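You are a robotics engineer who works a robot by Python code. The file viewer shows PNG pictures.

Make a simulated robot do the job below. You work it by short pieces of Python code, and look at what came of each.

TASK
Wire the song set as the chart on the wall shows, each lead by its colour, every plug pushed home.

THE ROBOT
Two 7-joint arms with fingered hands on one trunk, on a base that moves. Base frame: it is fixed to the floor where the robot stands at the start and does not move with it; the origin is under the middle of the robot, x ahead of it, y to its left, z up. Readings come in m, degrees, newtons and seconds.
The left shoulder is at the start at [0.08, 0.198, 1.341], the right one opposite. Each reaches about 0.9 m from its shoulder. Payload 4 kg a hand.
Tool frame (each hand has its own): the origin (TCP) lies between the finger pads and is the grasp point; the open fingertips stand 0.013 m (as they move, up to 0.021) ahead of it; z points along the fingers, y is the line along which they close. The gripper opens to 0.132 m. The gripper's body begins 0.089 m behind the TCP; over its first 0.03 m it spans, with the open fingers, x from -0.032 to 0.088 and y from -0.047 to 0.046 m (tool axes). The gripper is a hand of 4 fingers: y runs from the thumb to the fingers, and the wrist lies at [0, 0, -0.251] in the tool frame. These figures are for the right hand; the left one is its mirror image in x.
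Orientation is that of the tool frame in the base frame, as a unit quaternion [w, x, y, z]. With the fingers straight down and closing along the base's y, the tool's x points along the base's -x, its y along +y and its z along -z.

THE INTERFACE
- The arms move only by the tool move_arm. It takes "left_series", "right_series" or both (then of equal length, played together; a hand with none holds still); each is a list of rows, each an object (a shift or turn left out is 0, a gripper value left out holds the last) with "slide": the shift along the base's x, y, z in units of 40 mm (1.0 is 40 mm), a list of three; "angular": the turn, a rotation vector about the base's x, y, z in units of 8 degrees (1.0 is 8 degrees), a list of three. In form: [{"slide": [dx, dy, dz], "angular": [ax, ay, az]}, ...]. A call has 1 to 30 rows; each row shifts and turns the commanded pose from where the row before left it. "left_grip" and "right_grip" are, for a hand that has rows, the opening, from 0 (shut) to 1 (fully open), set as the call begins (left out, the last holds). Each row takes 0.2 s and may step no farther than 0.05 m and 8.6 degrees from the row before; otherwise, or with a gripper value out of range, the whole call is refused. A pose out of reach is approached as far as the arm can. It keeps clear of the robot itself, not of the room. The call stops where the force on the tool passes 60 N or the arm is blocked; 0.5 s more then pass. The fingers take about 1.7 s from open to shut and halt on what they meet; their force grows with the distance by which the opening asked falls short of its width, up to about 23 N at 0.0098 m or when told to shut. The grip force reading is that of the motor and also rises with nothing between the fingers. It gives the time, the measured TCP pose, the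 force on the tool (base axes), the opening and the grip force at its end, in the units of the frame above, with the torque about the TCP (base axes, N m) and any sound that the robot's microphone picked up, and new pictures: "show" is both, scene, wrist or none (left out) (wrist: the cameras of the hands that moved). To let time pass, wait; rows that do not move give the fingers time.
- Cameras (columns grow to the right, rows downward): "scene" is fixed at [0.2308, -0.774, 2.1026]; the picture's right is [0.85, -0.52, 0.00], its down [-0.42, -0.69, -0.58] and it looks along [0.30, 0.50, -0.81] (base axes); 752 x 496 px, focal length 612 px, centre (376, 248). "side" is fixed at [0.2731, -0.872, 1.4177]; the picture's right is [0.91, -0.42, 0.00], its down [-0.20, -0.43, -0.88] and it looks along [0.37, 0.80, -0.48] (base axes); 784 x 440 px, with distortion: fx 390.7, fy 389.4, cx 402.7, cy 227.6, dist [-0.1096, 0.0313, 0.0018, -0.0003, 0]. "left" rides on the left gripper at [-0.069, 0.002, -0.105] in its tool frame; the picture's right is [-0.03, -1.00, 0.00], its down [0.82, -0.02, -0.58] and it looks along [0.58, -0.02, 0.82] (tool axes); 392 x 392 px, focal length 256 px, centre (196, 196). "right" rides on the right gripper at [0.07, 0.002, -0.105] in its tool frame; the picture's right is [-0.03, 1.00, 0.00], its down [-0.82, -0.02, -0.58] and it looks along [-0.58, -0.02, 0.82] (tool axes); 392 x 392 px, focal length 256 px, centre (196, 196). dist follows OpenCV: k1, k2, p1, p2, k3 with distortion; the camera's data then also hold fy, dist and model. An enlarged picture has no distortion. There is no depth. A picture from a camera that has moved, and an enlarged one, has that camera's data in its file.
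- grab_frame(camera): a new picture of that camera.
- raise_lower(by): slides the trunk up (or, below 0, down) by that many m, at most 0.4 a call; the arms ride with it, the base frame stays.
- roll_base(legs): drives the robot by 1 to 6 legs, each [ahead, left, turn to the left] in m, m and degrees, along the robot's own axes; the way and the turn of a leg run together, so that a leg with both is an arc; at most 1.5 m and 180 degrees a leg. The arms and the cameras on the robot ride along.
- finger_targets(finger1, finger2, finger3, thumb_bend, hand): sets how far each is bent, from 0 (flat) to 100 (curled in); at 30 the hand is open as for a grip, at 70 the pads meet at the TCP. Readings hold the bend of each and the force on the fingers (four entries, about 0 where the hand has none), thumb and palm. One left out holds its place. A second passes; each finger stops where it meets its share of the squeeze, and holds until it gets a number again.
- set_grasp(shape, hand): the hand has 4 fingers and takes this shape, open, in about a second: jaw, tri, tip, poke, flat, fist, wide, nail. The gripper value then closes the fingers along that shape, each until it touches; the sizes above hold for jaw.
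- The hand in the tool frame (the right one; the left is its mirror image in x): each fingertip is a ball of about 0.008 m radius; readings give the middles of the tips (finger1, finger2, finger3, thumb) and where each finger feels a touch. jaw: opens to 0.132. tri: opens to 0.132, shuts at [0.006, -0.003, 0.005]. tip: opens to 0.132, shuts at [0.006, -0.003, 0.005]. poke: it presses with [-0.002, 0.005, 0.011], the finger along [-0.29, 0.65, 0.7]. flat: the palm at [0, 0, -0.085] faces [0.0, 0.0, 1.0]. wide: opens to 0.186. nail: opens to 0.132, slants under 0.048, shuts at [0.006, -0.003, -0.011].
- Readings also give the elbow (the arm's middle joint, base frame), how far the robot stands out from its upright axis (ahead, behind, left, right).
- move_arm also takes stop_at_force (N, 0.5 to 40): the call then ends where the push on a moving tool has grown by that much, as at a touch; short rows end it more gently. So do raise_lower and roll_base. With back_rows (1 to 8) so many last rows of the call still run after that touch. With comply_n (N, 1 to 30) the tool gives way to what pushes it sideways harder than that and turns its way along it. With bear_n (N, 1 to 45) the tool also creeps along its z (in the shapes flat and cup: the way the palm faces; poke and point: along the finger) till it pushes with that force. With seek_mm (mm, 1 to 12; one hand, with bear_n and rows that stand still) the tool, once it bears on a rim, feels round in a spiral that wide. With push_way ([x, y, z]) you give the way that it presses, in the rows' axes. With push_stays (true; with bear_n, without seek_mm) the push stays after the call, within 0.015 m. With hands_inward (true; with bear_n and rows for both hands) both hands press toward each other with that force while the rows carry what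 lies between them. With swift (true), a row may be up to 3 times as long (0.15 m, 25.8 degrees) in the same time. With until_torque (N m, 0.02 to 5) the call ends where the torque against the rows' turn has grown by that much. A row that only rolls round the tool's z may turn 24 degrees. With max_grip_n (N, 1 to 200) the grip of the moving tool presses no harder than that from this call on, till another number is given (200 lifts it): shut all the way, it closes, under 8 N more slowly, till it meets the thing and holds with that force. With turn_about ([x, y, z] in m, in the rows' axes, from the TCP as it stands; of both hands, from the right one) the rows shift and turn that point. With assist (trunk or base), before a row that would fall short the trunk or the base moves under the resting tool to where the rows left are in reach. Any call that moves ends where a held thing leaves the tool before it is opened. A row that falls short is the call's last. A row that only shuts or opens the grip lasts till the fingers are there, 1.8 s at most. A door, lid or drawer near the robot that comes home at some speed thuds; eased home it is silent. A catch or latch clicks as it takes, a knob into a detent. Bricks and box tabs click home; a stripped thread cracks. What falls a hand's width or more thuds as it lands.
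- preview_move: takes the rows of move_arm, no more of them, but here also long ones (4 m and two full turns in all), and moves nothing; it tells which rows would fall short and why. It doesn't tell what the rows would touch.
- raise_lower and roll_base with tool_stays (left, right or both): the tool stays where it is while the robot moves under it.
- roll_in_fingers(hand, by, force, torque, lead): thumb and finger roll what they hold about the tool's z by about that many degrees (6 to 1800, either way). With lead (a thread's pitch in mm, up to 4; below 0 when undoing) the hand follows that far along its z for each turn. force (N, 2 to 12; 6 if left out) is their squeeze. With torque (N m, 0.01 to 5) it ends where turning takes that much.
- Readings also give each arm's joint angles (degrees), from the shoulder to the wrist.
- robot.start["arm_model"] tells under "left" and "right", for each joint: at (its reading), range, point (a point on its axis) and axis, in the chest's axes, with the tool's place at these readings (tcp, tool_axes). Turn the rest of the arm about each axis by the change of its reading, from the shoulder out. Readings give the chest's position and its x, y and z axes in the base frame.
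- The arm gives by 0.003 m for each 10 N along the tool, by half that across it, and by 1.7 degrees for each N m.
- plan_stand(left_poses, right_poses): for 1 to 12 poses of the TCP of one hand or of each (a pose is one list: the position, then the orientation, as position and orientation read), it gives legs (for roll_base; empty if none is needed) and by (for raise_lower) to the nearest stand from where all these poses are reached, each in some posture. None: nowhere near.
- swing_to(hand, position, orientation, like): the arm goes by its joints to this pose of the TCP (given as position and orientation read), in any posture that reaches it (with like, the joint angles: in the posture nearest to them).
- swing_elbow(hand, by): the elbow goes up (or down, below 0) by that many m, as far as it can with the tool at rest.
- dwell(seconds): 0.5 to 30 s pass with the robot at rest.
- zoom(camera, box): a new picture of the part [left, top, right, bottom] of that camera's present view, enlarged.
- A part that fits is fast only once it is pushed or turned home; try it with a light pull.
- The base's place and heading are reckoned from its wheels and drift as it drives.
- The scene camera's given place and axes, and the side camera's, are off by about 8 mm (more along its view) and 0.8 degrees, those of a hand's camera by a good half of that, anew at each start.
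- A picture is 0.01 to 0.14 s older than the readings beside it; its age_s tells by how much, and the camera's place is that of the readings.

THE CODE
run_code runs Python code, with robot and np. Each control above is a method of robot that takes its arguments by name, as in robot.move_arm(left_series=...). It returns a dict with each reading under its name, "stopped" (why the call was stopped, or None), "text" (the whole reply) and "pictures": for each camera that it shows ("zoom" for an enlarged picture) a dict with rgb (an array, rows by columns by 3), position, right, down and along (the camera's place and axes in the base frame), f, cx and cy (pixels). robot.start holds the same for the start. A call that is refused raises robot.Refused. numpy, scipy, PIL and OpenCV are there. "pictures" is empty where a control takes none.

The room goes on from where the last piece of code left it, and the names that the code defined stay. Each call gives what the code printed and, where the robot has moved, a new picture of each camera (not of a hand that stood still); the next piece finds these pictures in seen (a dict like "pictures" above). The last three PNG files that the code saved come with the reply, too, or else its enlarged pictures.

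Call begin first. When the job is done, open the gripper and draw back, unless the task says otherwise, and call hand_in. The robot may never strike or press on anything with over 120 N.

Request:
begin()

```text
The code runs in /workdir/runs/start0.
time: 0.0
left_position: [0.488, 0.506, 0.9855]
left_orientation: [-0.001, 0.0, 1.0, 0.0]
left_ft_force: [-0.2, 0.2, 0.0]
left_ft_torque: [-0.01, 0.0, 0.03]
left_width: 0.1321
left_grasp_force: 0.1
left_shape: jaw
left_bend: [30.0, 30.0, 30.0, 30.0]
left_finger forces: [0.1, 0.1, 0.1, 0.0, 0.0, 0.0]
left_fingertips: [[-0.0181, 0.0745, 0.0049], [0.0176, 0.0741, 0.005], [0.018, -0.074, 0.0052], [-0.0177, -0.0742, 0.0058]]
left_joint angles: [37.2, 21.7, 36.8, 59.5, 106.4, 163.3, 159.2]
left_elbow: [0.258, 0.3334, 1.1288]
right_position: [0.3286, -0.2036, 0.9869]
right_orientation: [-0.001, 0.0, 1.0, 0.0]
right_ft_force: [0.9, 0.7, -0.6]
right_ft_torque: [-0.02, 0.02, -0.05]
right_width: 0.1322
right_grasp_force: 0.1
right_shape: jaw
right_bend: [30.0, 30.0, 30.0, 30.0]
right_finger forces: [0.0, 0.0, 0.1, 0.0, 0.1, 0.0]
right_fingertips: [[0.018, 0.0737, 0.0054], [-0.0186, 0.0736, 0.0058], [-0.0177, -0.074, 0.0051], [0.0181, -0.0737, 0.0057]]
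right_joint angles: [1.7, -62.2, 89.8, 89.9, 108.1, 161.5, 16.4]
right_elbow: [0.0417, -0.1958, 1.1294]
trunk travel left (down, up): [-0.75, 0.09]
robot x, y, heading: [0.0002, 0.0035, -0.1]
stands out: [0.583, 0.275, 0.59, 0.287]
chest position: [0.0019, 0.0019, 1.3398]
chest axes: [[1.0, 0.0, -0.0016], [0.0, 1.0, -0.0009], [0.0016, 0.0009, 1.0]]
at 0 s; pictures: scene, right, left, side
```

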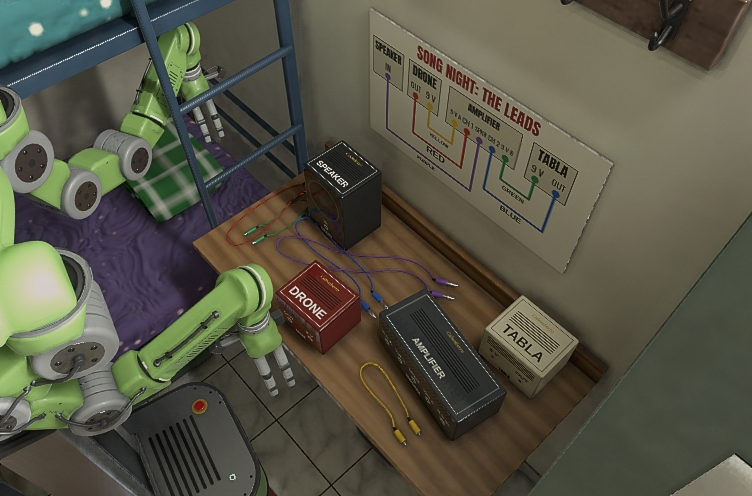

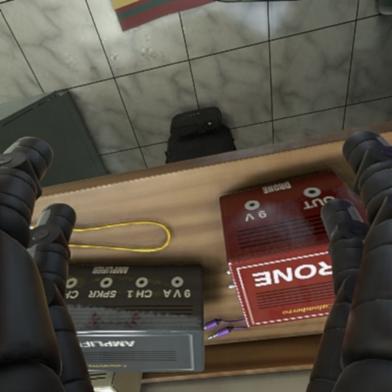

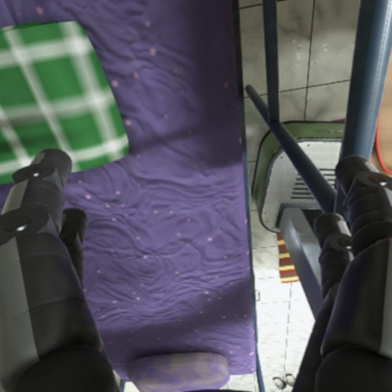

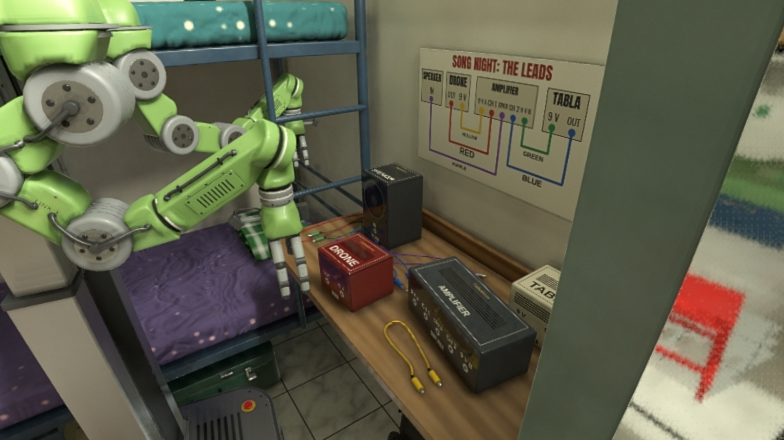

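```python
from PIL import Image
import cv2
def save(p,name):
    Image.fromarray(np.asarray(p['rgb']).astype(np.uint8)).save(name)
print(robot.start.keys())
r=robot.zoom(camera='scene',box=[360,0,630,280]); save(r['pictures']['zoom'],'a.png')
print(r['text'])
r=robot.zoom(camera='side',box=[410,40,610,220]); save(r['pictures']['zoom'],'b.png')
r=robot.zoom(camera='scene',box=[190,130,480,350]); save(r['pictures']['zoom'],'c.png')
print({k:v for k,v in r['pictures']['zoom'].items() if k!='rgb'}, r['pictures']['zoom']['rgb'].shape)
print(robot.start['arm_model'])
```

```text
dict_keys(['stopped', 'text', 'time', 'left_position', 'left_orientation', 'left_ft_force', 'left_ft_torque', 'left_width', 'left_grasp_force', 'left_shape', 'left_bend', 'left_finger forces', 'left_fingertips', 'left_joint angles', 'left_elbow', 'right_position', 'right_orientation', 'right_ft_force', 'right_ft_torque', 'right_width', 'right_grasp_force', 'right_shape', 'right_bend', 'right_finger forces', 'right_fingertips', 'right_joint angles', 'right_elbow', 'trunk travel left (down, up)', 'robot x, y, heading', 'stands out', 'chest position', 'chest axes', 'pictures', 'arm_model'])
1.77 times; it has an f, cx and cy of its own
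{'position': array([ 0.2308, -0.774 ,  2.1026]), 'right': array([ 0.8542, -0.5199,  0.    ]), 'down': array([-0.4217, -0.6928, -0.585 ]), 'along': array([ 0.3041,  0.4997, -0.811 ]), 'f': 1380.9, 'cx': 468.4, 'cy': 266.0, 'age_s': 0.036} (496, 752, 3)
{'left': {'at': [37.16, 21.7, 36.76, 59.48, 106.37, 163.3, 159.2], 'range': [[-107.0, 107.0], [-66.0, 124.0], [-26.0, 95.0], [2.0, 147.0], [-164.0, 164.0], [-164.0, 164.0], [-172.0, 172.0]], 'point': [[0.0778, 0.1962, 0.1005], [0.0779, 0.1963, 0.0004], [0.1277, 0.234, -0.1555], [0.2568, 0.3318, -0.2123], [0.339, 0.3941, -0.1982], [0.485, 0.5047, -0.1007], [0.4851, 0.5048, -0.1707]], 'axis': [[-0.0016, -0.0009, 1.0], [0.604, -0.797, 0.0002], [0.604, -0.797, 0.0002], [0.604, -0.797, 0.0002], [-0.7034, -0.5332, -0.4701], [-0.8106, -0.3079, 0.4981], [-0.0021, -0.001, 1.0]], 'slides': [False, False, False, False, False, False, False], 'tcp': [0.4855, 0.505, -0.3521], 'tool_axes': [[-1.0, 0.0, -0.0021], [0.0, 1.0, 0.001], [0.0021, 0.001, -1.0]]}, 'right': {'at': [1.71, -62.23, 89.79, 89.91, 108.08, 161.46, 16.37], 'range': [[-107.0, 107.0], [-66.0, 124.0], [-26.0, 95.0], [2.0, 147.0], [-164.0, 164.0], [-164.0, 164.0], [-172.0, 172.0]], 'point': [[0.0778, -0.1988, 0.1001], [0.0779, -0.1988, 0.0001], [-0.0705, -0.1943, -0.0784], [0.0393, -0.1974, -0.2104], [0.1425, -0.2005, -0.1972], [0.3264, -0.2061, -0.1012], [0.3265, -0.206, -0.1712]], 'axis': [[0.0016, 0.0009, -1.0], [-0.0298, -0.9996, -0.001], [-0.0298, -0.9996, -0.001], [-0.0298, -0.9996, -0.001], [0.8862, -0.0269, 0.4626], [0.8319, 0.2445, -0.4982], [0.0021, 0.001, -1.0]], 'slides': [False, False, False, False, False, False, False], 'tcp': [0.3269, -0.2058, -0.3526], 'tool_axes': [[-1.0, 0.0001, -0.0021], [0.0001, 1.0, 0.001], [0.0021, 0.001, -1.0]]}}
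at 0 s; pictures: a.png, b.png, c.png
```

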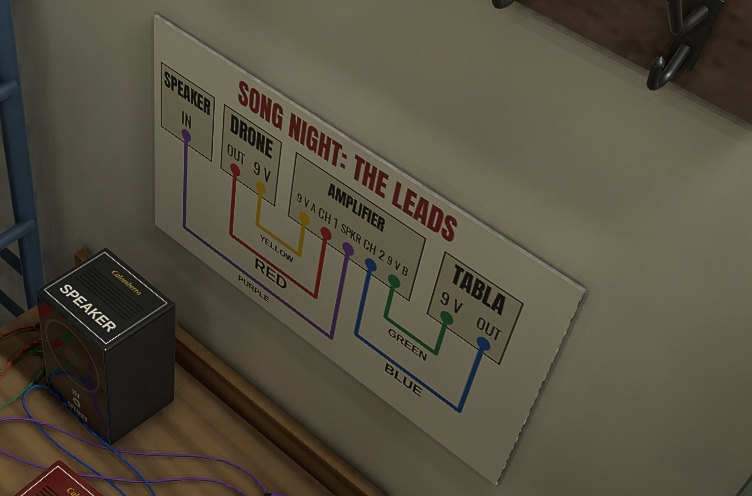

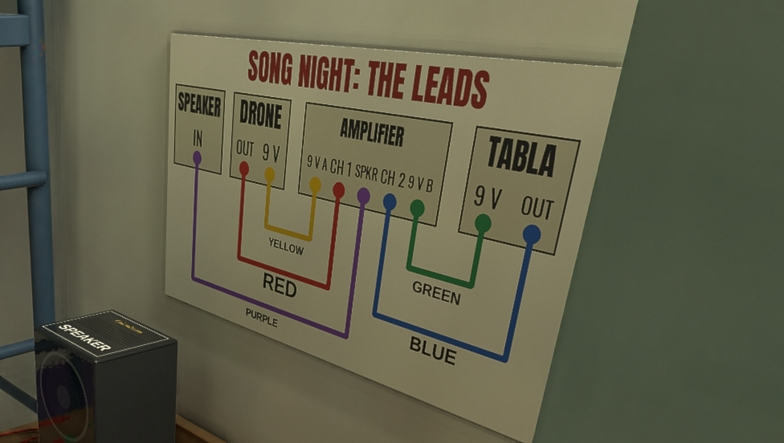

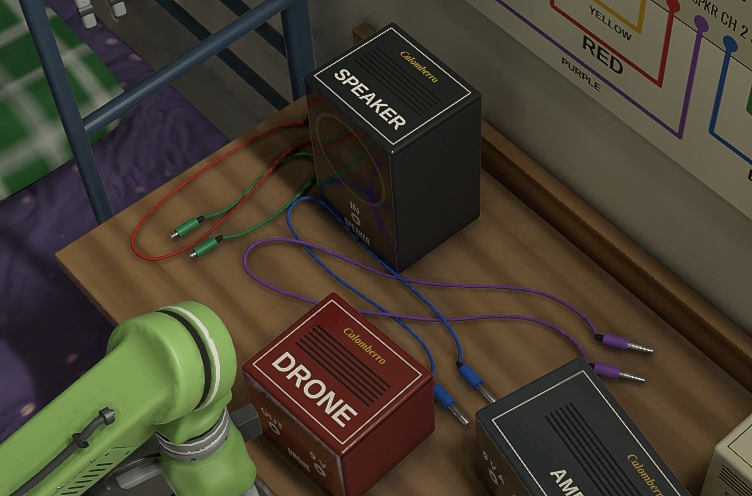

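```python
r=robot.zoom(camera='scene',box=[340,270,610,470]); save(r['pictures']['zoom'],'a.png')
r=robot.zoom(camera='side',box=[300,220,560,410]); save(r['pictures']['zoom'],'b.png')
r=robot.zoom(camera='side',box=[280,150,460,290]); save(r['pictures']['zoom'],'c.png')
for k,p in robot.start['pictures'].items(): print(k,{a:b for a,b in p.items() if a!='rgb'})
```

```text
scene {'position': array([ 0.2308, -0.774 ,  2.1026]), 'right': array([ 0.8542, -0.5199,  0.    ]), 'down': array([-0.4217, -0.6928, -0.585 ]), 'along': array([ 0.3041,  0.4997, -0.811 ]), 'f': 612.5, 'cx': 376.0, 'cy': 248.0, 'age_s': 0.036}
right {'position': array([ 0.2602, -0.2021,  1.091 ]), 'right': array([ 2.690e-02,  9.997e-01, -4.000e-04]), 'down': array([ 0.8169, -0.0218,  0.5764]), 'along': array([ 0.5762, -0.0159, -0.8171]), 'f': 256.3, 'cx': 196.0, 'cy': 196.0, 'age_s': 0.046}
left {'position': array([0.5582, 0.5097, 1.09  ]), 'right': array([ 0.0247, -0.9997,  0.001 ]), 'down': array([-0.8159, -0.0196,  0.5779]), 'along': array([-0.5777, -0.0151, -0.816 ]), 'f': 256.3, 'cx': 196.0, 'cy': 196.0, 'age_s': 0.024}
side {'position': array([ 0.2731, -0.872 ,  1.4177]), 'right': array([ 0.9075, -0.42  ,  0.    ]), 'down': array([-0.2006, -0.4335, -0.8785]), 'along': array([ 0.369 ,  0.7973, -0.4777]), 'f': 390.7, 'cx': 402.7, 'cy': 227.6, 'fy': 389.4, 'dist': array([-0.1096,  0.0313,  0.0018, -0.0003,  0.    ]), 'model': 'radial', 'age_s': 0.024}
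at 0 s; pictures: a.png, b.png, c.png
```

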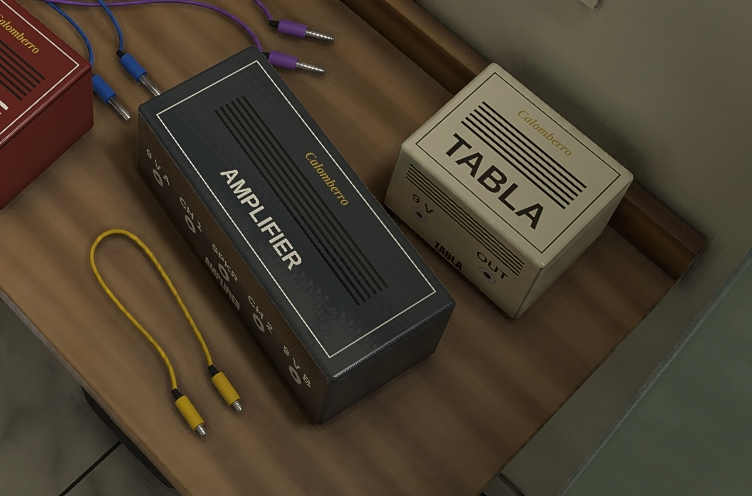

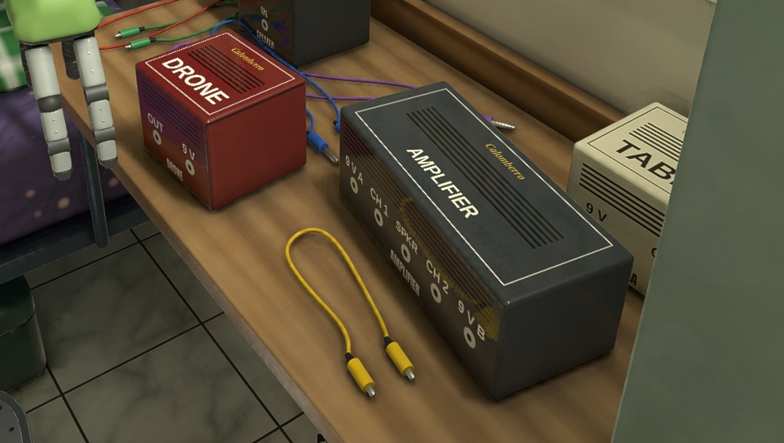

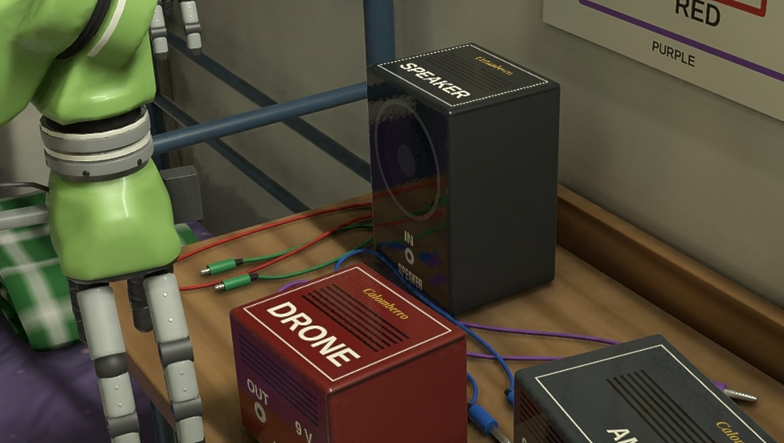

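```python
from scipy.spatial.transform import Rotation as Rot
from PIL import ImageDraw
np.set_printoptions(precision=4,suppress=True)
def ray(p,u,v):
    if 'dist' in p and p.get('dist') is not None and np.any(p['dist']):
        K=np.array([[p['f'],0,p['cx']],[0,p.get('fy',p['f']),p['cy']],[0,0,1]])
        x,y=cv2.undistortPoints(np.array([[[u,v]]],float),K,np.array(p['dist']))[0,0]
    else:
        x=(u-p['cx'])/p['f']; y=(v-p['cy'])/p.get('fy',p['f'])
    d=np.array(p['along'])+x*np.array(p['right'])+y*np.array(p['down'])
    return np.array(p['position'],float),d/np.linalg.norm(d)
def onz(p,u,v,z):
    o,d=ray(p,u,v); return o+d*(z-o[2])/d[2]
def proj(p,X):
    d=np.array(X)-p['position']; z=d@p['along']; x=d@p['right']/z; y=d@p['down']/z
    if p.get('dist') is not None and np.any(p['dist']):
        k1,k2,p1,p2,k3=p['dist']; r2=x*x+y*y; f=1+k1*r2+k2*r2**2+k3*r2**3
        x,y=x*f+2*p1*x*y+p2*(r2+2*x*x), y*f+p1*(r2+2*y*y)+2*p2*x*y
    return np.array([p['cx']+p['f']*x,p['cy']+p.get('fy',p['f'])*y])
def tri(obs):
    A=np.zeros((3,3));b=np.zeros(3);rs=[]
    for p,u,v in obs:
        o,d=ray(p,u,v);M=np.eye(3)-np.outer(d,d);A+=M;b+=M@o;rs.append((o,M))
    X=np.linalg.solve(A,b)
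    return X,[round(float(np.linalg.norm(M@(X-o))),4) for o,M in rs]
def Z(cam,box,name=None):
    p=robot.zoom(camera=cam,box=[int(b) for b in box])['pictures']['zoom']
    if name: save(p,name)
    return p
A1=Z('scene',[340,270,610,470]); B1=Z('side',[300,220,560,410]); C1=Z('side',[280,150,460,290]); A2=Z('scene',[190,130,480,350])
pts={
'amp top front right':[(A1,329,383),(B1,501,309)],
'amp top front left':[(A1,138,108),(B1,341,109)],
'amp top back right':[(A1,455,302),(B1,633,257)],
'amp top back left':[(A1,254,46),(B1,445,82)],
'amp bot front right':[(A1,320,424),(B1,495,400)],
'9VA':[(A1,158,177),(B1,354,184)],
'CH1':[(A1,190,225),(B1,378,217)],
'SPKR':[(A1,224,272),(B1,405,253)],
'CH2':[(A1,259,323),(B1,436,293)],
'9VB':[(A1,295,375),(B1,470,338)],
'y1 tip':[(A1,203,434),(B1,372,395)],
'y2 tip':[(A1,240,410),(B1,412,378)],
'dr OUT':[(A2,275,428),(B1,157,137)],
'dr 9V':[(A2,320,470),(B1,191,168)],
'dr top fr':[(A2,341,454),(B1,208,124)],
'dr top fl':[(A2,244,364),(B1,135,65)],
'dr top br':[(A2,433,376),(B1,305,82)],
'dr top bl':[(A2,334,293),(B1,230,29)],
'spk IN':[(A2,355,218),(C1,409,256)],
'spk top fr':[(A2,393,152),(C1,451,114)],
'spk top fl':[(A2,305,78),(C1,367,66)],
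'spk top br':[(A2,482,94),(C1,560,85)],
'spk bot fr':[(A2,400,272),(C1,452,316)],
'tab top fl':[(A1,401,146),(B1,574,145)],
'tab top bl':[(A1,493,62),(B1,656,102)],
'g1 tip':[(A2,171,237),(C1,202,272)],
'g2 tip':[(A2,188,257),(C1,216,288)],
}
for k,o in pts.items(): print(k,*tri(o))
```

```text
amp top front right [ 0.5929 -0.491   0.9039] [0.0023, 0.0023]
amp top front left [ 0.5977 -0.1934  0.9001] [0.0049, 0.0049]
amp top back right [ 0.7226 -0.49    0.904 ] [0.0025, 0.0025]
amp top back left [ 0.7242 -0.1932  0.8994] [0.0044, 0.0044]
amp bot front right [ 0.5973 -0.4919  0.7991] [0.0031, 0.0031]
9VA [ 0.5954 -0.232   0.8309] [0.0042, 0.0042]
CH1 [ 0.5938 -0.2891  0.8327] [0.0039, 0.0039]
SPKR [ 0.5948 -0.3429  0.8316] [0.0033, 0.0033]
CH2 [ 0.5942 -0.3993  0.8336] [0.0034, 0.0034]
9VB [ 0.5943 -0.454   0.8335] [0.0034, 0.0034]
y1 tip [ 0.5067 -0.4468  0.8008] [0.0035, 0.0035]
y2 tip [ 0.5451 -0.4462  0.801 ] [0.0033, 0.0033]
dr OUT [ 0.4313 -0.0626  0.8278] [0.0049, 0.0049]
dr 9V [ 0.4495 -0.1303  0.8263] [0.0055, 0.0055]
dr top fr [ 0.4627 -0.1637  0.9017] [0.0056, 0.0056]
dr top fl [ 0.4255 -0.0203  0.901 ] [0.0039, 0.0039]
dr top br [ 0.5829 -0.1349  0.9031] [0.0045, 0.0045]
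dr top bl [0.5458 0.0061 0.9055] [0.0054, 0.0054]
spk IN [0.6394 0.1427 0.8212] [0.0058, 0.0058]
spk top fr [0.6591 0.0715 0.9988] [0.0054, 0.0054]
spk top fl [0.6282 0.2106 1.0027] [0.0058, 0.0058]
spk top br [0.7808 0.092  1.    ] [0.0049, 0.0049]
spk bot fr [0.6559 0.0696 0.787 ] [0.0048, 0.0048]
tab top fl [ 0.7727 -0.351   0.9068] [0.0033, 0.0033]
tab top bl [ 0.8991 -0.3253  0.9051] [0.0038, 0.0038]
g1 tip [0.45   0.2555 0.7888] [0.007, 0.007]
g2 tip [0.4554 0.2186 0.7878] [0.0074, 0.0074]
at 0 s; pictures: 009_zoom.png, 010_zoom.png, 011_zoom.png
```

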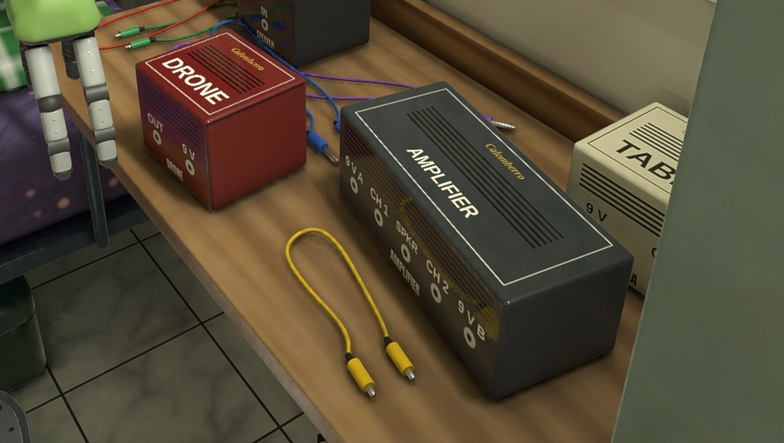

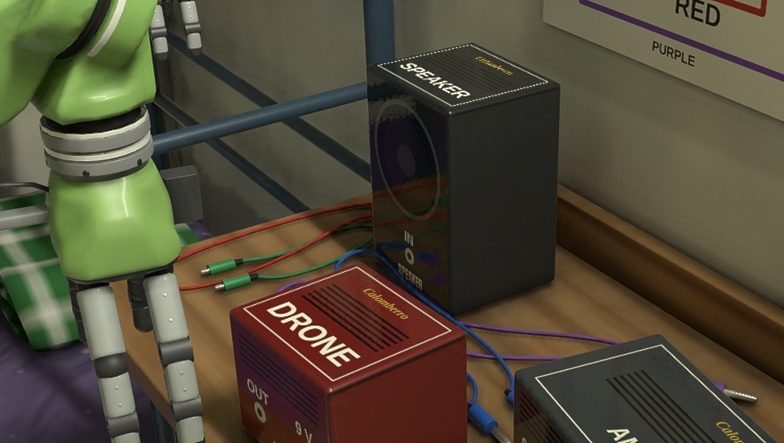

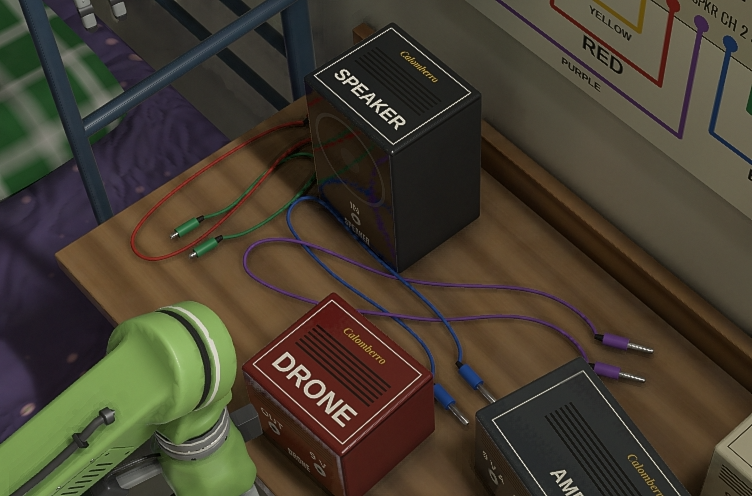

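```python
D1=Z('scene',[0,0,380,300],'a.png'); D2=Z('side',[100,0,440,260],'b.png')
S=robot.start['pictures']['scene']; SD=robot.start['pictures']['side']
zt=0.79
for n,(u,v) in dict(tab_bl=(386,207),tab_br=(515,320),amp_bbr=(437,352),amp_bfr=(320,424),tabl_corner=(672,281)).items(): print(n,onz(A1,u,v,zt+0.005))
for n,(u,v) in dict(tfl=(401,146),tfr=(541,265),tbr=(634,177),tbl=(493,62),abr=(455,302),abl=(254,46)).items(): print(n,onz(A1,u,v,0.903))
for n,(u,v) in dict(fl=(193,242),f2=(425,495),r1=(495,492),r2=(596,383),l2=(305,172),bk=(385,210)).items(): print(n,onz(S,u,v,zt))
```

```text
tab_bl [ 0.7688 -0.3539  0.795 ]
tab_br [ 0.8007 -0.504   0.795 ]
amp_bbr [ 0.7221 -0.4911  0.795 ]
amp_bfr [ 0.5958 -0.4895  0.795 ]
tabl_corner [ 0.9476 -0.5497  0.795 ]
tfl [ 0.7717 -0.3477  0.903 ]
tfr [ 0.8039 -0.4999  0.903 ]
tbr [ 0.9277 -0.4785  0.903 ]
tbl [ 0.8974 -0.3221  0.903 ]
abr [ 0.7211 -0.4881  0.903 ]
abl [ 0.7187 -0.193   0.903 ]
fl [0.3172 0.3048 0.79  ]
f2 [ 0.4845 -0.5499  0.79  ]
r1 [ 0.6106 -0.6197  0.79  ]
r2 [ 0.9541 -0.5502  0.79  ]
l2 [0.6884 0.3742 0.79  ]
bk [0.8116 0.1325 0.79  ]
at 0 s; pictures: a.png, b.png
```

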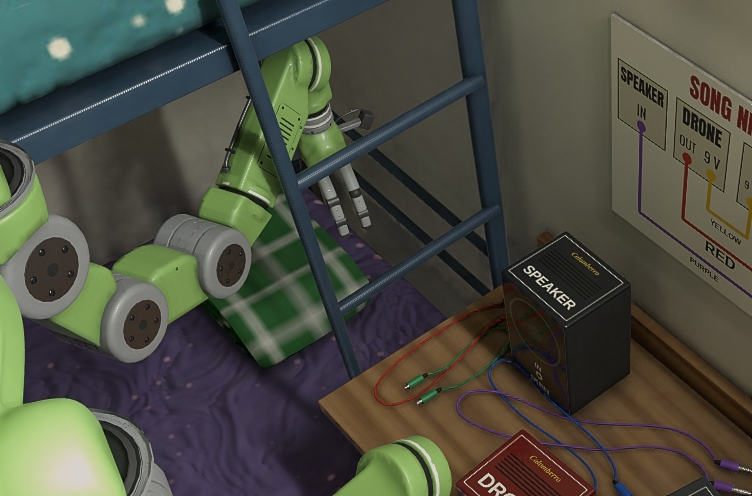

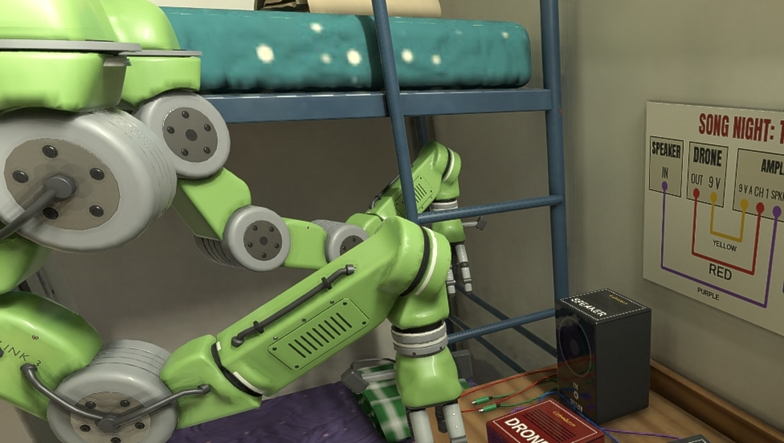

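```python
pts={'post1 rung hi':[(D1,295,184),(D2,412,219)],
'post2 rung hi':[(D1,478,80),(D2,557,200)],
'post2 rung lo':[(D1,494,212),(D2,560,315)],
'post1 rail bottom':[(D1,250,64),(D2,398,117)],
'chart tl':[(D1,612,14),(D2,648,101)],
'chart bl':[(D1,611,213),(D2,643,279)],
}
for k,o in pts.items(): print(k,*tri(o))
# post on y plane
def onplane(p,u,v,P0,n):
    o,d=ray(p,u,v); n=np.array(n,float); return o+d*((np.array(P0)-o)@n)/(d@n)
a=np.radians(11.1); ex=np.array([np.cos(a),np.sin(a),0]); ey=np.array([-np.sin(a),np.cos(a),0])
P0=tri(pts['post1 rung hi'])[0]
print(onplane(D1,338,310,P0,ey),onplane(D2,220,122,P0,ey),onplane(D2,220,93,P0,ey))
print(robot.start['text'][:0])
```

```text
post1 rung hi [0.4068 0.3822 1.1455] [0.0035, 0.0035]
post2 rung hi [0.7328 0.4664 1.1392] [0.0046, 0.0046]
post2 rung lo [0.7309 0.4748 0.8606] [0.003, 0.003]
post1 rail bottom [0.4097 0.4066 1.3244] [0.0074, 0.0074]
chart tl [0.8324 0.2265 1.3501] [0.0062, 0.0062]
chart bl [0.8258 0.222  1.015 ] [0.0071, 0.0071]
[0.4031 0.3815 0.8832] [0.1417 0.3302 1.3317] [0.1526 0.3324 1.3722]
at 0 s; pictures: none, as the robot has not moved
```

```python
st=dict(robot.start)
def upd(r):
    for k,v in r.items():
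        if k not in('pictures',): st[k]=v
    return r
def q2R(q): return Rot.from_quat([q[1],q[2],q[3],q[0]]).as_matrix()
def R2q(R):
    q=Rot.from_matrix(R).as_quat(); return [float(q[3]),float(q[0]),float(q[1]),float(q[2])]
def pose(h): return np.array(st[h+'_position'],float),q2R(st[h+'_orientation'])
RD=np.array([[-1,0,0],[0,1,0],[0,0,-1.]])
def Rz(d): return Rot.from_euler('z',d,degrees=True).as_matrix()
def Ry(d): return Rot.from_euler('y',d,degrees=True).as_matrix()
def Rx(d): return Rot.from_euler('x',d,degrees=True).as_matrix()
def ori(yaw=0,pitch=0,roll=0):
    # yaw: heading of the camera's forward; pitch>0: fingers point forward; roll about heading
    return Rz(yaw)@Rx(roll)@Ry(-pitch)@RD
def mkrows(p0,R0,p1,R1,step=0.03,astep=6,nmin=1):
    d=np.array(p1)-p0; rv=Rot.from_matrix(R1@R0.T).as_rotvec(degrees=True)
    n=int(max(nmin,np.ceil(np.linalg.norm(d)/step),np.ceil(np.linalg.norm(rv)/astep)))
    return [{'slide':[float(x) for x in d/n/0.04],'angular':[float(x) for x in rv/n/8]} for i in range(n)]
def brief(h):
    p,R=pose(h)
    return f"{h} t={st['time']:.1f} p={p} z={R[:,2].round(3)} x={R[:,0].round(3)} F={st[h+'_ft_force']} w={st[h+'_width']} g={st[h+'_grasp_force']} stop={st['stopped']}"
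def go(h,p=None,R=None,d=None,step=0.03,astep=6,grip=None,quiet=False,**kw):
    p0,R0=pose(h)
    p1=p0.copy() if p is None else np.array(p,float)
    if d is not None: p1=p1+np.array(d)
    R1=R0 if R is None else R
    rows=mkrows(p0,R0,p1,R1,step,astep)
    for i in range(0,len(rows),30):
        a={h+'_series':rows[i:i+30]}
        if grip is not None: a[h+'_grip']=float(grip)
        r=upd(robot.move_arm(**a,**kw))
        if r['stopped']: break
    if not quiet:
        pe,Re=pose(h)
        print(brief(h),'err',round(float(np.linalg.norm(pe-p1))*1000,1),'mm',round(float(np.degrees(Rot.from_matrix(Re@R1.T).magnitude())),1),'deg')
    return r
def prev(h,ps):
    p0,R0=pose(h); rows=[]
    for p1,R1 in ps:
        rows+=mkrows(p0,R0,p1,R1,0.1,20); p0,R0=np.array(p1,float),R1
    r=robot.preview_move(**{h+'_series':rows}); print(r['text']); return r
def G(cam,name=None):
    r=robot.grab_frame(camera=cam); p=r['pictures'][cam]
    if name: save(p,name)
    return p
prev('right',[([0.33,-0.2,1.1],ori()),([0.55,-0.2,1.12],ori())])
```

```text
right hand would fall short: row 1, 2, 3, 4, 5 (row 1: joint 2, 3, 6 at its end (1 is at the shoulder); short by 0.04 m and 0.0 degrees; another posture of the arm reaches the last pose; with assist the robot looks for a place from which the rows are in reach)
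right fingertips at the last pose, as now bent (base frame): [[0.532, -0.127, 1.116], [0.568, -0.127, 1.116], [0.568, -0.275, 1.116], [0.532, -0.275, 1.116]]
at 0 s; pictures: scene, side
```

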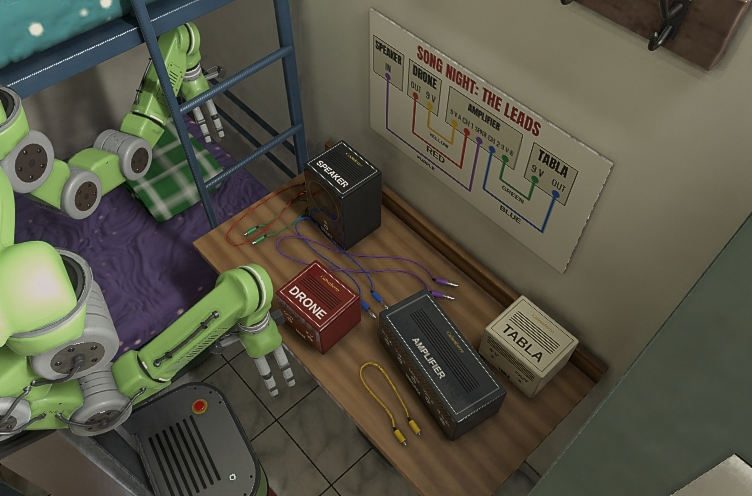

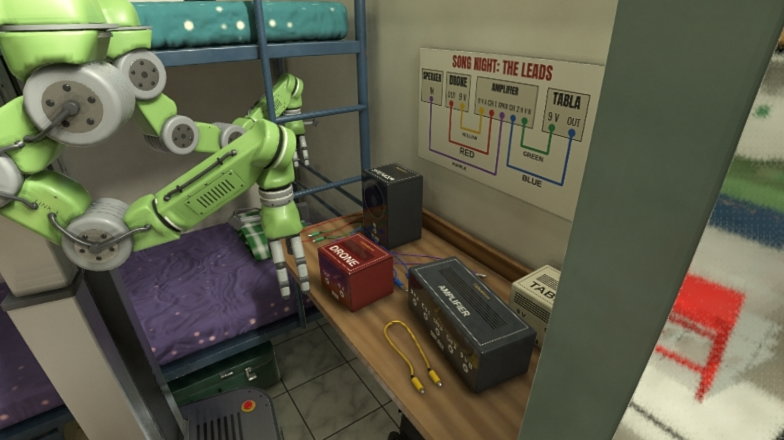

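```python
from scipy.optimize import least_squares
AM=robot.start['arm_model']
def fk(h,q,chest=None):
    m=AM[h]; R=np.eye(3); t=np.zeros(3); P=[]
    for i in range(7):
        pt=np.array(m['point'][i]); ax=np.array(m['axis'][i]); ax=ax/np.linalg.norm(ax)
        P.append(R@pt+t)
        Ri=Rot.from_rotvec(ax*np.radians(q[i]-m['at'][i])).as_matrix()
        t=t+R@(pt-Ri@pt); R=R@Ri
    p=R@np.array(m['tcp'])+t; Rt=R@np.array(m['tool_axes']).T
    c,C=chest if chest is not None else (np.array(st['chest position']),np.array(st['chest axes']).T)
    return C@p+c,C@Rt,[C@x+c for x in P]
def ik(h,p,R,q0=None,chest=None,w=1e-4):
    m=AM[h]; q0=np.array(st[h+'_joint angles'] if q0 is None else q0,float)
    lo=np.array([r[0] for r in m['range']])+1; hi=np.array([r[1] for r in m['range']])-1
    def f(q):
        pp,RR,_=fk(h,q,chest)
        return np.r_[pp-p,0.2*Rot.from_matrix(RR@R.T).as_rotvec(),w*np.radians(q-q0)]
    s=least_squares(f,np.clip(q0,lo+.01,hi-.01),bounds=(lo,hi))
    return s.x,float(np.linalg.norm(s.fun[:6]))
print(fk('right',st['right_joint angles'])[:2]); print(fk('left',st['left_joint angles'])[:2])
for p,R in [([0.5,-0.2,1.05],ori(0,0)),([0.45,-0.2,1.05],ori(0,10)),([0.55,-0.2,1.05],ori(0,0)),([0.76,-0.42,0.83],ori(11,0)),([0.56,-0.3,0.83],ori(0,35)),([0.40,-0.1,0.83],ori(14,35)),([0.6,0.14,0.83],ori(11,35)),([0.66,0.28,0.8],ori(11,0))]:
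    q,e=ik('right',np.array(p),R); print(p,q.round(0),round(e,4))
```

```text
(array([ 0.3284, -0.204 ,  0.987 ]), array([[-1.    ,  0.0006,  0.0009],
       [ 0.0006,  1.    ,  0.001 ],
       [-0.0009,  0.001 , -1.    ]]))
(array([0.4868, 0.5069, 0.9869]), array([[-1.    , -0.0005,  0.0016],
       [-0.0005,  1.    ,  0.0004],
       [-0.0016,  0.0004, -1.    ]]))
[0.5, -0.2, 1.05] [  0. -13.  94.  37. 107. 163.  16.] 0.0034
[0.45, -0.2, 1.05] [  1. -35.  91.  72. 107. 163.  16.] 0.0
[0.55, -0.2, 1.05] [  0.   4.  80.  34. 107. 163.  16.] 0.0
[0.76, -0.42, 0.83] [ 18.  68. -12.  19. 161.  69.  42.] 0.077
[0.56, -0.3, 0.83] [ 15.   8. -12. 107. 163.  84.  51.] 0.008
[0.4, -0.1, 0.83] [-19. -50.  42. 100. 158.  67.  78.] 0.0
[0.6, 0.14, 0.83] [-39.  15.  28.  45. 143.  68. 105.] 0.0
[0.66, 0.28, 0.8] [-40.  65. -12.  19. 163.  60. 103.] 0.1093
at 0 s; pictures: none, as the robot has not moved
```

```python
RC=robot.start['pictures']['right']
for n,(u,v) in dict(cab1=(68,90),cab2=(112,176),cab3=(0,103),bag1=(172,115),bag2=(220,108),bag3=(235,150)).items(): print(n,onz(RC,u,v,0.0),onz(RC,u,v,0.3))
for n,(u,v) in dict(e1=(42,188),e2=(345,141)).items(): print(n,onz(RC,u,v,0.79))
for n,(u,v) in dict(b1=(215,385),b2=(268,480),b3=(170,385)).items(): print(n,onz(S,u,v,0.25),onz(S,u,v,0.35))
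go('right',[0.36,-0.28,1.04],ori(0,8),show='wrist')
r=go('right',[0.46,-0.28,1.08],ori(0,12),show='wrist')
```

```text
cab1 [ 0.4927 -0.7254  0.    ] [ 0.4288 -0.5815  0.3   ]
cab2 [ 0.8977 -0.6348  0.    ] [ 0.7224 -0.5158  0.3   ]
cab3 [ 0.5358 -1.0236  0.    ] [ 0.4601 -0.7977  0.3   ]
bag1 [ 0.6047 -0.3141  0.    ] [ 0.51   -0.2833  0.3   ]
bag2 [ 0.5808 -0.1105  0.    ] [ 0.4926 -0.1357  0.3   ]
bag3 [ 0.7741 -0.036   0.    ] [ 0.6328 -0.0817  0.3   ]
e1 [ 0.4529 -0.4242  0.79  ]
e2 [ 0.3934 -0.0198  0.79  ]
b1 [0.2018 0.1729 0.25  ] [0.2033 0.1218 0.35  ]
b2 [ 0.2196 -0.1838  0.25  ] [ 0.2202 -0.2157  0.35  ]
b3 [0.0783 0.248  0.25  ] [0.0866 0.1929 0.35  ]
right t=1.6 p=[ 0.3354 -0.2221  0.9997] z=[ 0.032  0.    -0.999] x=[-0.999  0.    -0.032] F=[-0.9, 0.3, -0.5] w=0.1322 g=0.0 stop=None err 74.7 mm 6.2 deg
right t=2.0 p=[ 0.3367 -0.2214  1.0014] z=[ 0.03  -0.002 -1.   ] x=[-1.   -0.   -0.03] F=[0.0, 0.7, -0.3] w=0.1322 g=0.2 stop=None err 157.5 mm 10.3 deg
at 2 s; pictures: scene, right, side
```

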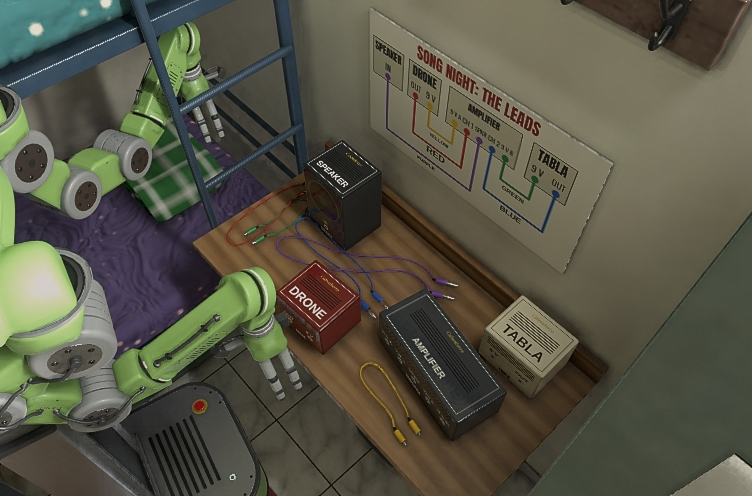

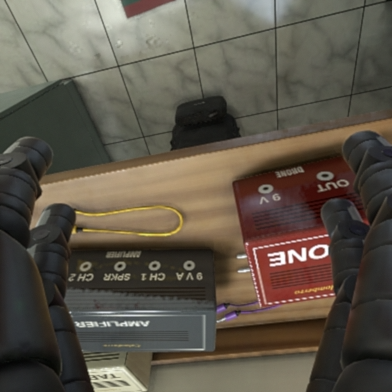

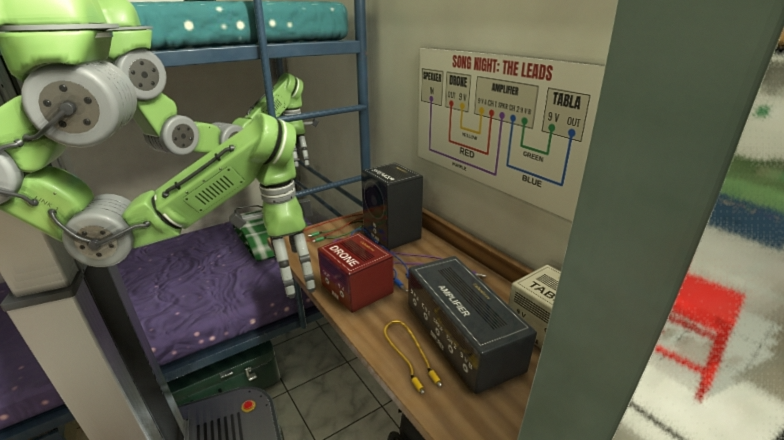

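```python
print(r['text'])
for p,R in [([0.36,-0.28,1.04],ori(0,8)),([0.46,-0.28,1.08],ori(0,12)),([0.42,-0.22,1.0],ori(0,20)),([0.48,-0.25,1.05],ori(0,25))]:
    q,e=ik('right',np.array(p),R); print(p,q.round(0),round(e,4))
prev('right',[([0.42,-0.22,1.0],ori(0,20)),([0.48,-0.25,1.05],ori(0,25))])
```

```text
time: 2.0
left_position: [0.4878, 0.5059, 0.9852]
left_orientation: [-0.001, 0.0, 1.0, -0.001]
left_ft_force: [-0.1, 0.9, -0.8]
left_ft_torque: [-0.01, -0.01, -0.02]
left_width: 0.1321
left_grasp_force: 0.1
left_shape: jaw
left_bend: [30.0, 30.0, 30.0, 30.0]
left_finger forces: [0.0, 0.0, 0.0, 0.0, 0.0, 0.0]
left_fingertips: [[-0.0181, 0.0745, 0.0049], [0.0176, 0.0741, 0.005], [0.018, -0.074, 0.0052], [-0.0177, -0.0742, 0.0058]]
left_joint angles: [37.2, 21.7, 36.7, 59.4, 106.3, 163.3, 159.2]
left_elbow: [0.258, 0.3334, 1.1288]
right_position: [0.3367, -0.2214, 1.0014]
right_orientation: [0.015, 0.0, 1.0, -0.001]
right_ft_force: [0.0, 0.7, -0.3]
right_ft_torque: [0.02, 0.0, 0.04]
right_width: 0.1322
right_grasp_force: 0.2
right_shape: jaw
right_bend: [30.0, 30.0, 30.0, 30.0]
right_finger forces: [0.0, 0.0, 0.0, 0.0, 0.0, 0.0]
right_fingertips: [[0.018, 0.0737, 0.0054], [-0.0186, 0.0736, 0.0058], [-0.0177, -0.074, 0.0051], [0.0181, -0.0737, 0.0057]]
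right_joint angles: [5.8, -62.8, 92.2, 89.6, 108.7, 160.9, 12.9]
right_elbow: [0.0459, -0.1941, 1.1327]
right hand out of reach, approached as far as the arm can: row 1 (row 1: the arm would meet the robot's body; short by 0.024 m and 2.0 degrees)
right joints allow a turn about the tool's z of: [160.0, -10.0]
trunk travel left (down, up): [-0.75, 0.09]
robot x, y, heading: [0.0002, 0.0035, -0.1]
stands out: [0.583, 0.275, 0.59, 0.305]
chest position: [0.0019, 0.0019, 1.3398]
chest axes: [[1.0, 0.0, -0.0016], [0.0, 1.0, -0.0009], [0.0016, 0.0009, 1.0]]
[0.36, -0.28, 1.04] [ 19. -57.  94.  89. 110. 163.  -1.] 0.0029
[0.46, -0.28, 1.08] [ 14. -31.  94.  67. 110. 163.   4.] 0.0042
[0.42, -0.22, 1.0] [  5. -51.  78.  95. 135. 129.  39.] 0.0
[0.48, -0.25, 1.05] [ 10. -33.  75.  90. 132. 137.  30.] 0.0
every row is in reach
right fingertips at the last pose, as now bent (base frame): [[0.466, -0.177, 1.037], [0.499, -0.177, 1.052], [0.499, -0.325, 1.052], [0.466, -0.325, 1.037]]
at 2 s; pictures: scene, side
```

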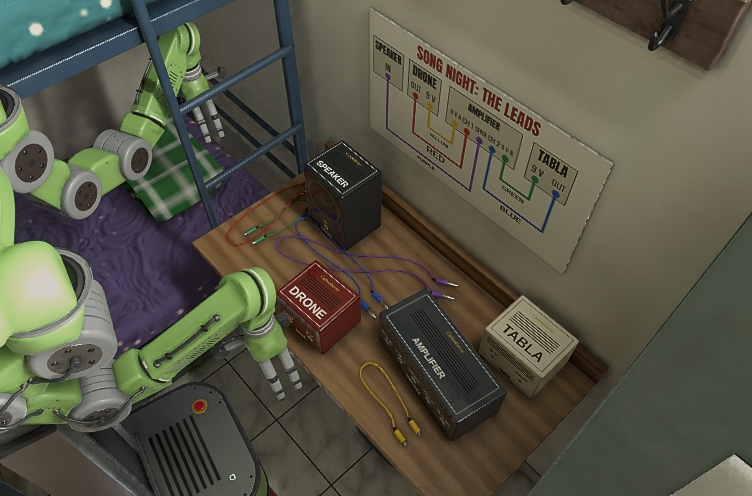

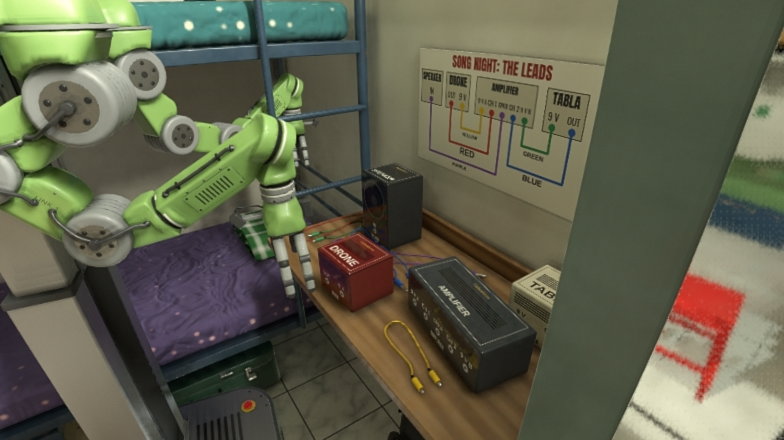

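```python
V={}
go('right',[0.42,-0.22,1.0],ori(0,20)); V['a']=G('right')
go('right',[0.52,-0.25,1.03],ori(0,15)); V['b']=G('right')
prev('right',[([0.58,-0.25,1.02],ori(0,0))])
go('right',[0.58,-0.25,1.02],ori(0,0)); V['c']=G('right')
print(st['right_joint angles'])
```

```text
right t=3.4 p=[ 0.4195 -0.22    0.9987] z=[ 0.344  0.002 -0.939] x=[-0.939  0.    -0.344] F=[0.0, -0.1, -0.3] w=0.1322 g=0.1 stop=None err 1.4 mm 0.2 deg
right t=4.7 p=[ 0.5202 -0.2489  1.0289] z=[ 0.258 -0.002 -0.966] x=[-0.966 -0.    -0.258] F=[-0.7, 0.3, 0.4] w=0.1322 g=0.1 stop=None err 1.6 mm 0.1 deg
every row is in reach
right fingertips at the last pose, as now bent (base frame): [[0.563, -0.177, 1.016], [0.599, -0.177, 1.016], [0.599, -0.325, 1.016], [0.563, -0.325, 1.016]]
right t=5.9 p=[ 0.5806 -0.2522  1.0214] z=[ 0.  0. -1.] x=[-1.    -0.002 -0.   ] F=[-0.1, 0.1, 0.2] w=0.1322 g=0.1 stop=None err 2.7 mm 0.1 deg
[6.4, 12.4, 65.4, 36.9, 116.1, 152.6, 19.6]
at 6 s; pictures: scene, right, side
```

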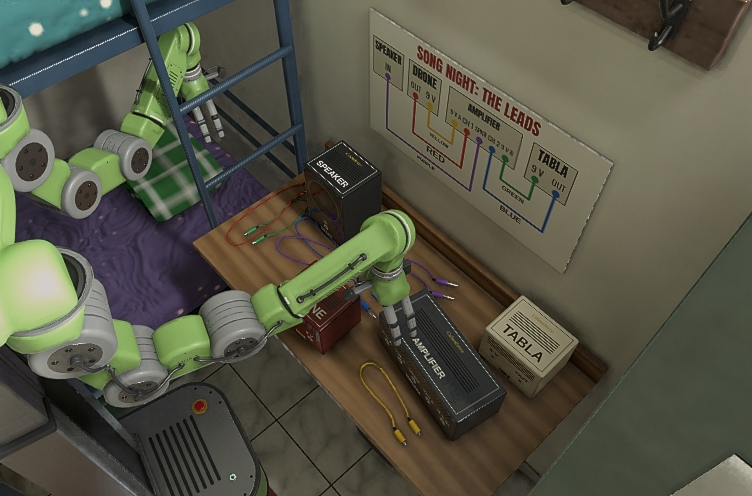

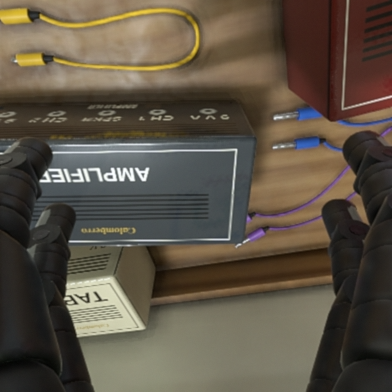

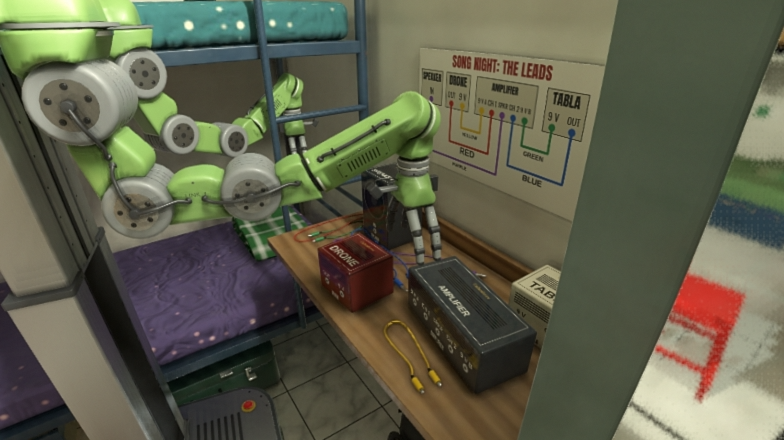

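```python
def segd(a,b,c):
    t=np.clip((c-a)@(b-a)/max(1e-9,(b-a)@(b-a)),0,1); return np.linalg.norm(a+t*(b-a)-c)
post=np.array([0.407,0.385])
way=[([0.44,0.56,0.95],ori(0)),([0.34,0.52,0.93],ori(-40)),([0.25,0.43,0.93],ori(-120)),([0.25,0.36,0.94],ori(-160)),([0.29,0.25,0.96],ori(-180))]
q=st['left_joint angles']
for p,R in way:
    q,e=ik('left',np.array(p),R,q); _,_,P=fk('left',q)
    print(p,q.round(0),round(e,4),'post dist',round(min(segd(P[i][:2],P[i+1][:2],post) for i in range(1,6)),3),'z',[round(x[2],2) for x in P])
prev('left',way)
```

```text
[0.44, 0.56, 0.95] [ 45.  23.  28.  63. 117. 151. 162.] 0.0 post dist 0.1 z [np.float64(1.44), np.float64(1.34), np.float64(1.19), np.float64(1.11), np.float64(1.12), np.float64(1.2), np.float64(1.13)]
[0.34, 0.52, 0.93] [ 51.  -8.  54.  69. 115. 153. 114.] 0.0 post dist 0.137 z [np.float64(1.44), np.float64(1.34), np.float64(1.18), np.float64(1.09), np.float64(1.09), np.float64(1.18), np.float64(1.11)]
[0.25, 0.43, 0.93] [ 54. -48.  78.  81. 122. 145.  38.] 0.0 post dist 0.163 z [np.float64(1.44), np.float64(1.34), np.float64(1.23), np.float64(1.1), np.float64(1.11), np.float64(1.18), np.float64(1.11)]
[0.25, 0.36, 0.94] [ 44. -62.  79.  94. 122. 145.   8.] 0.0 post dist 0.159 z [np.float64(1.44), np.float64(1.34), np.float64(1.26), np.float64(1.11), np.float64(1.12), np.float64(1.19), np.float64(1.12)]
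[0.29, 0.25, 0.96] [ 14. -61.  75. 103. 111. 158.   7.] 0.0 post dist 0.179 z [np.float64(1.44), np.float64(1.34), np.float64(1.26), np.float64(1.11), np.float64(1.12), np.float64(1.21), np.float64(1.14)]
left hand would fall short: row 8, 9, 10, 11, 12 (row 8: the arm would meet the robot's body; short by 0.024 m and 14.0 degrees; no clear posture reaches the last pose from here; it does with the base 0.071 m ahead and 0.071 to the left; it does with the tool turned by [15.0, 0.0, 0.0] degrees about the base axes; with assist the robot looks for a place from which the rows are in reach)
left fingertips at the last pose, as now bent (base frame): [[0.271, 0.175, 0.957], [0.307, 0.175, 0.957], [0.307, 0.323, 0.957], [0.271, 0.323, 0.957]]
at 6 s; pictures: scene, side
```

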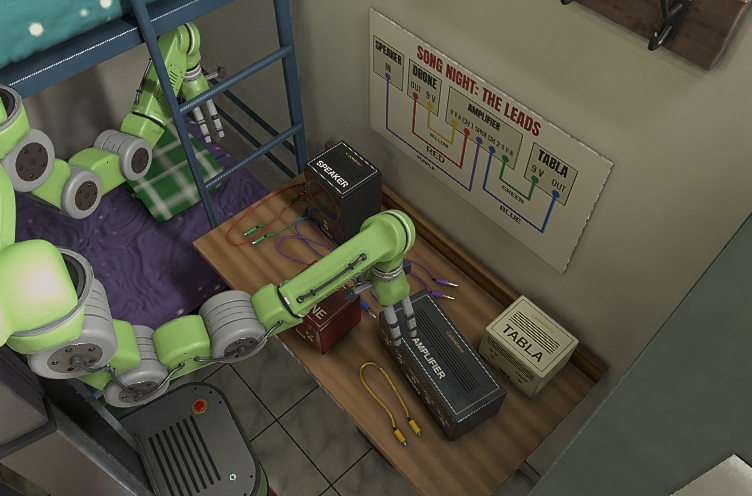

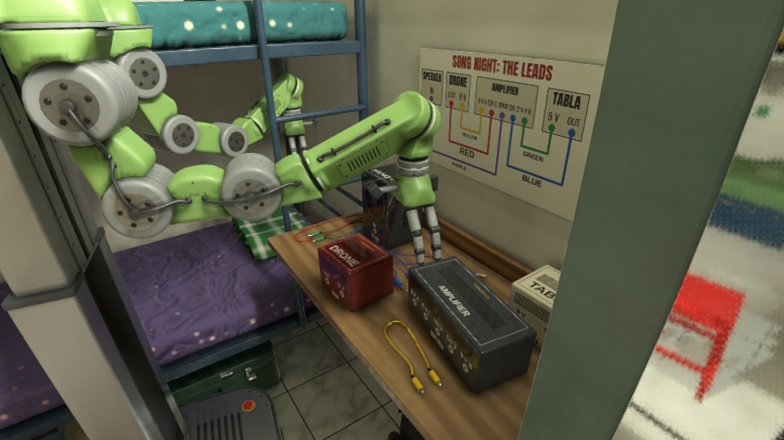

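```python
way=[([0.44,0.56,0.95],ori(0)),([0.34,0.52,0.93],ori(-40)),([0.255,0.42,0.92],ori(-90)),([0.29,0.34,0.93],ori(-130)),([0.335,0.24,0.95],ori(-170)),([0.40,0.18,0.98],Ry(-15)@ori(-180))]
q=st['left_joint angles']
for p,R in way:
    q,e=ik('left',np.array(p),R,q); _,_,P=fk('left',q)
    print(p,q.round(0),round(e,4),'post dist',round(min(segd(P[i][:2],P[i+1][:2],post) for i in range(1,6)),3))
prev('left',way)
```

```text
[0.44, 0.56, 0.95] [ 45.  23.  28.  63. 117. 151. 162.] 0.0 post dist 0.1
[0.34, 0.52, 0.93] [ 51.  -8.  54.  69. 115. 153. 114.] 0.0 post dist 0.137
[0.255, 0.42, 0.92] [ 52. -44.  70.  87. 120. 148.  68.] 0.0 post dist 0.156
[0.29, 0.34, 0.93] [ 34. -53.  74.  92. 120. 148.  46.] 0.0 post dist 0.125
[0.335, 0.24, 0.95] [ 10. -56.  81.  89. 118. 151.  28.] 0.0 post dist 0.162
[0.4, 0.18, 0.98] [ -4. -48.  73.  98. 128. 136.  42.] 0.0 post dist 0.212
left hand would fall short: row 7, 8, 9, 10, 11, 12, 13 (row 7: the arm would meet the robot's body; short by 0.028 m and 13.0 degrees; another posture of the arm reaches the last pose; with assist the robot looks for a place from which the rows are in reach)
left fingertips at the last pose, as now bent (base frame): [[0.383, 0.105, 0.973], [0.418, 0.105, 0.982], [0.418, 0.253, 0.982], [0.383, 0.253, 0.973]]
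at 6 s; pictures: scene, side
```

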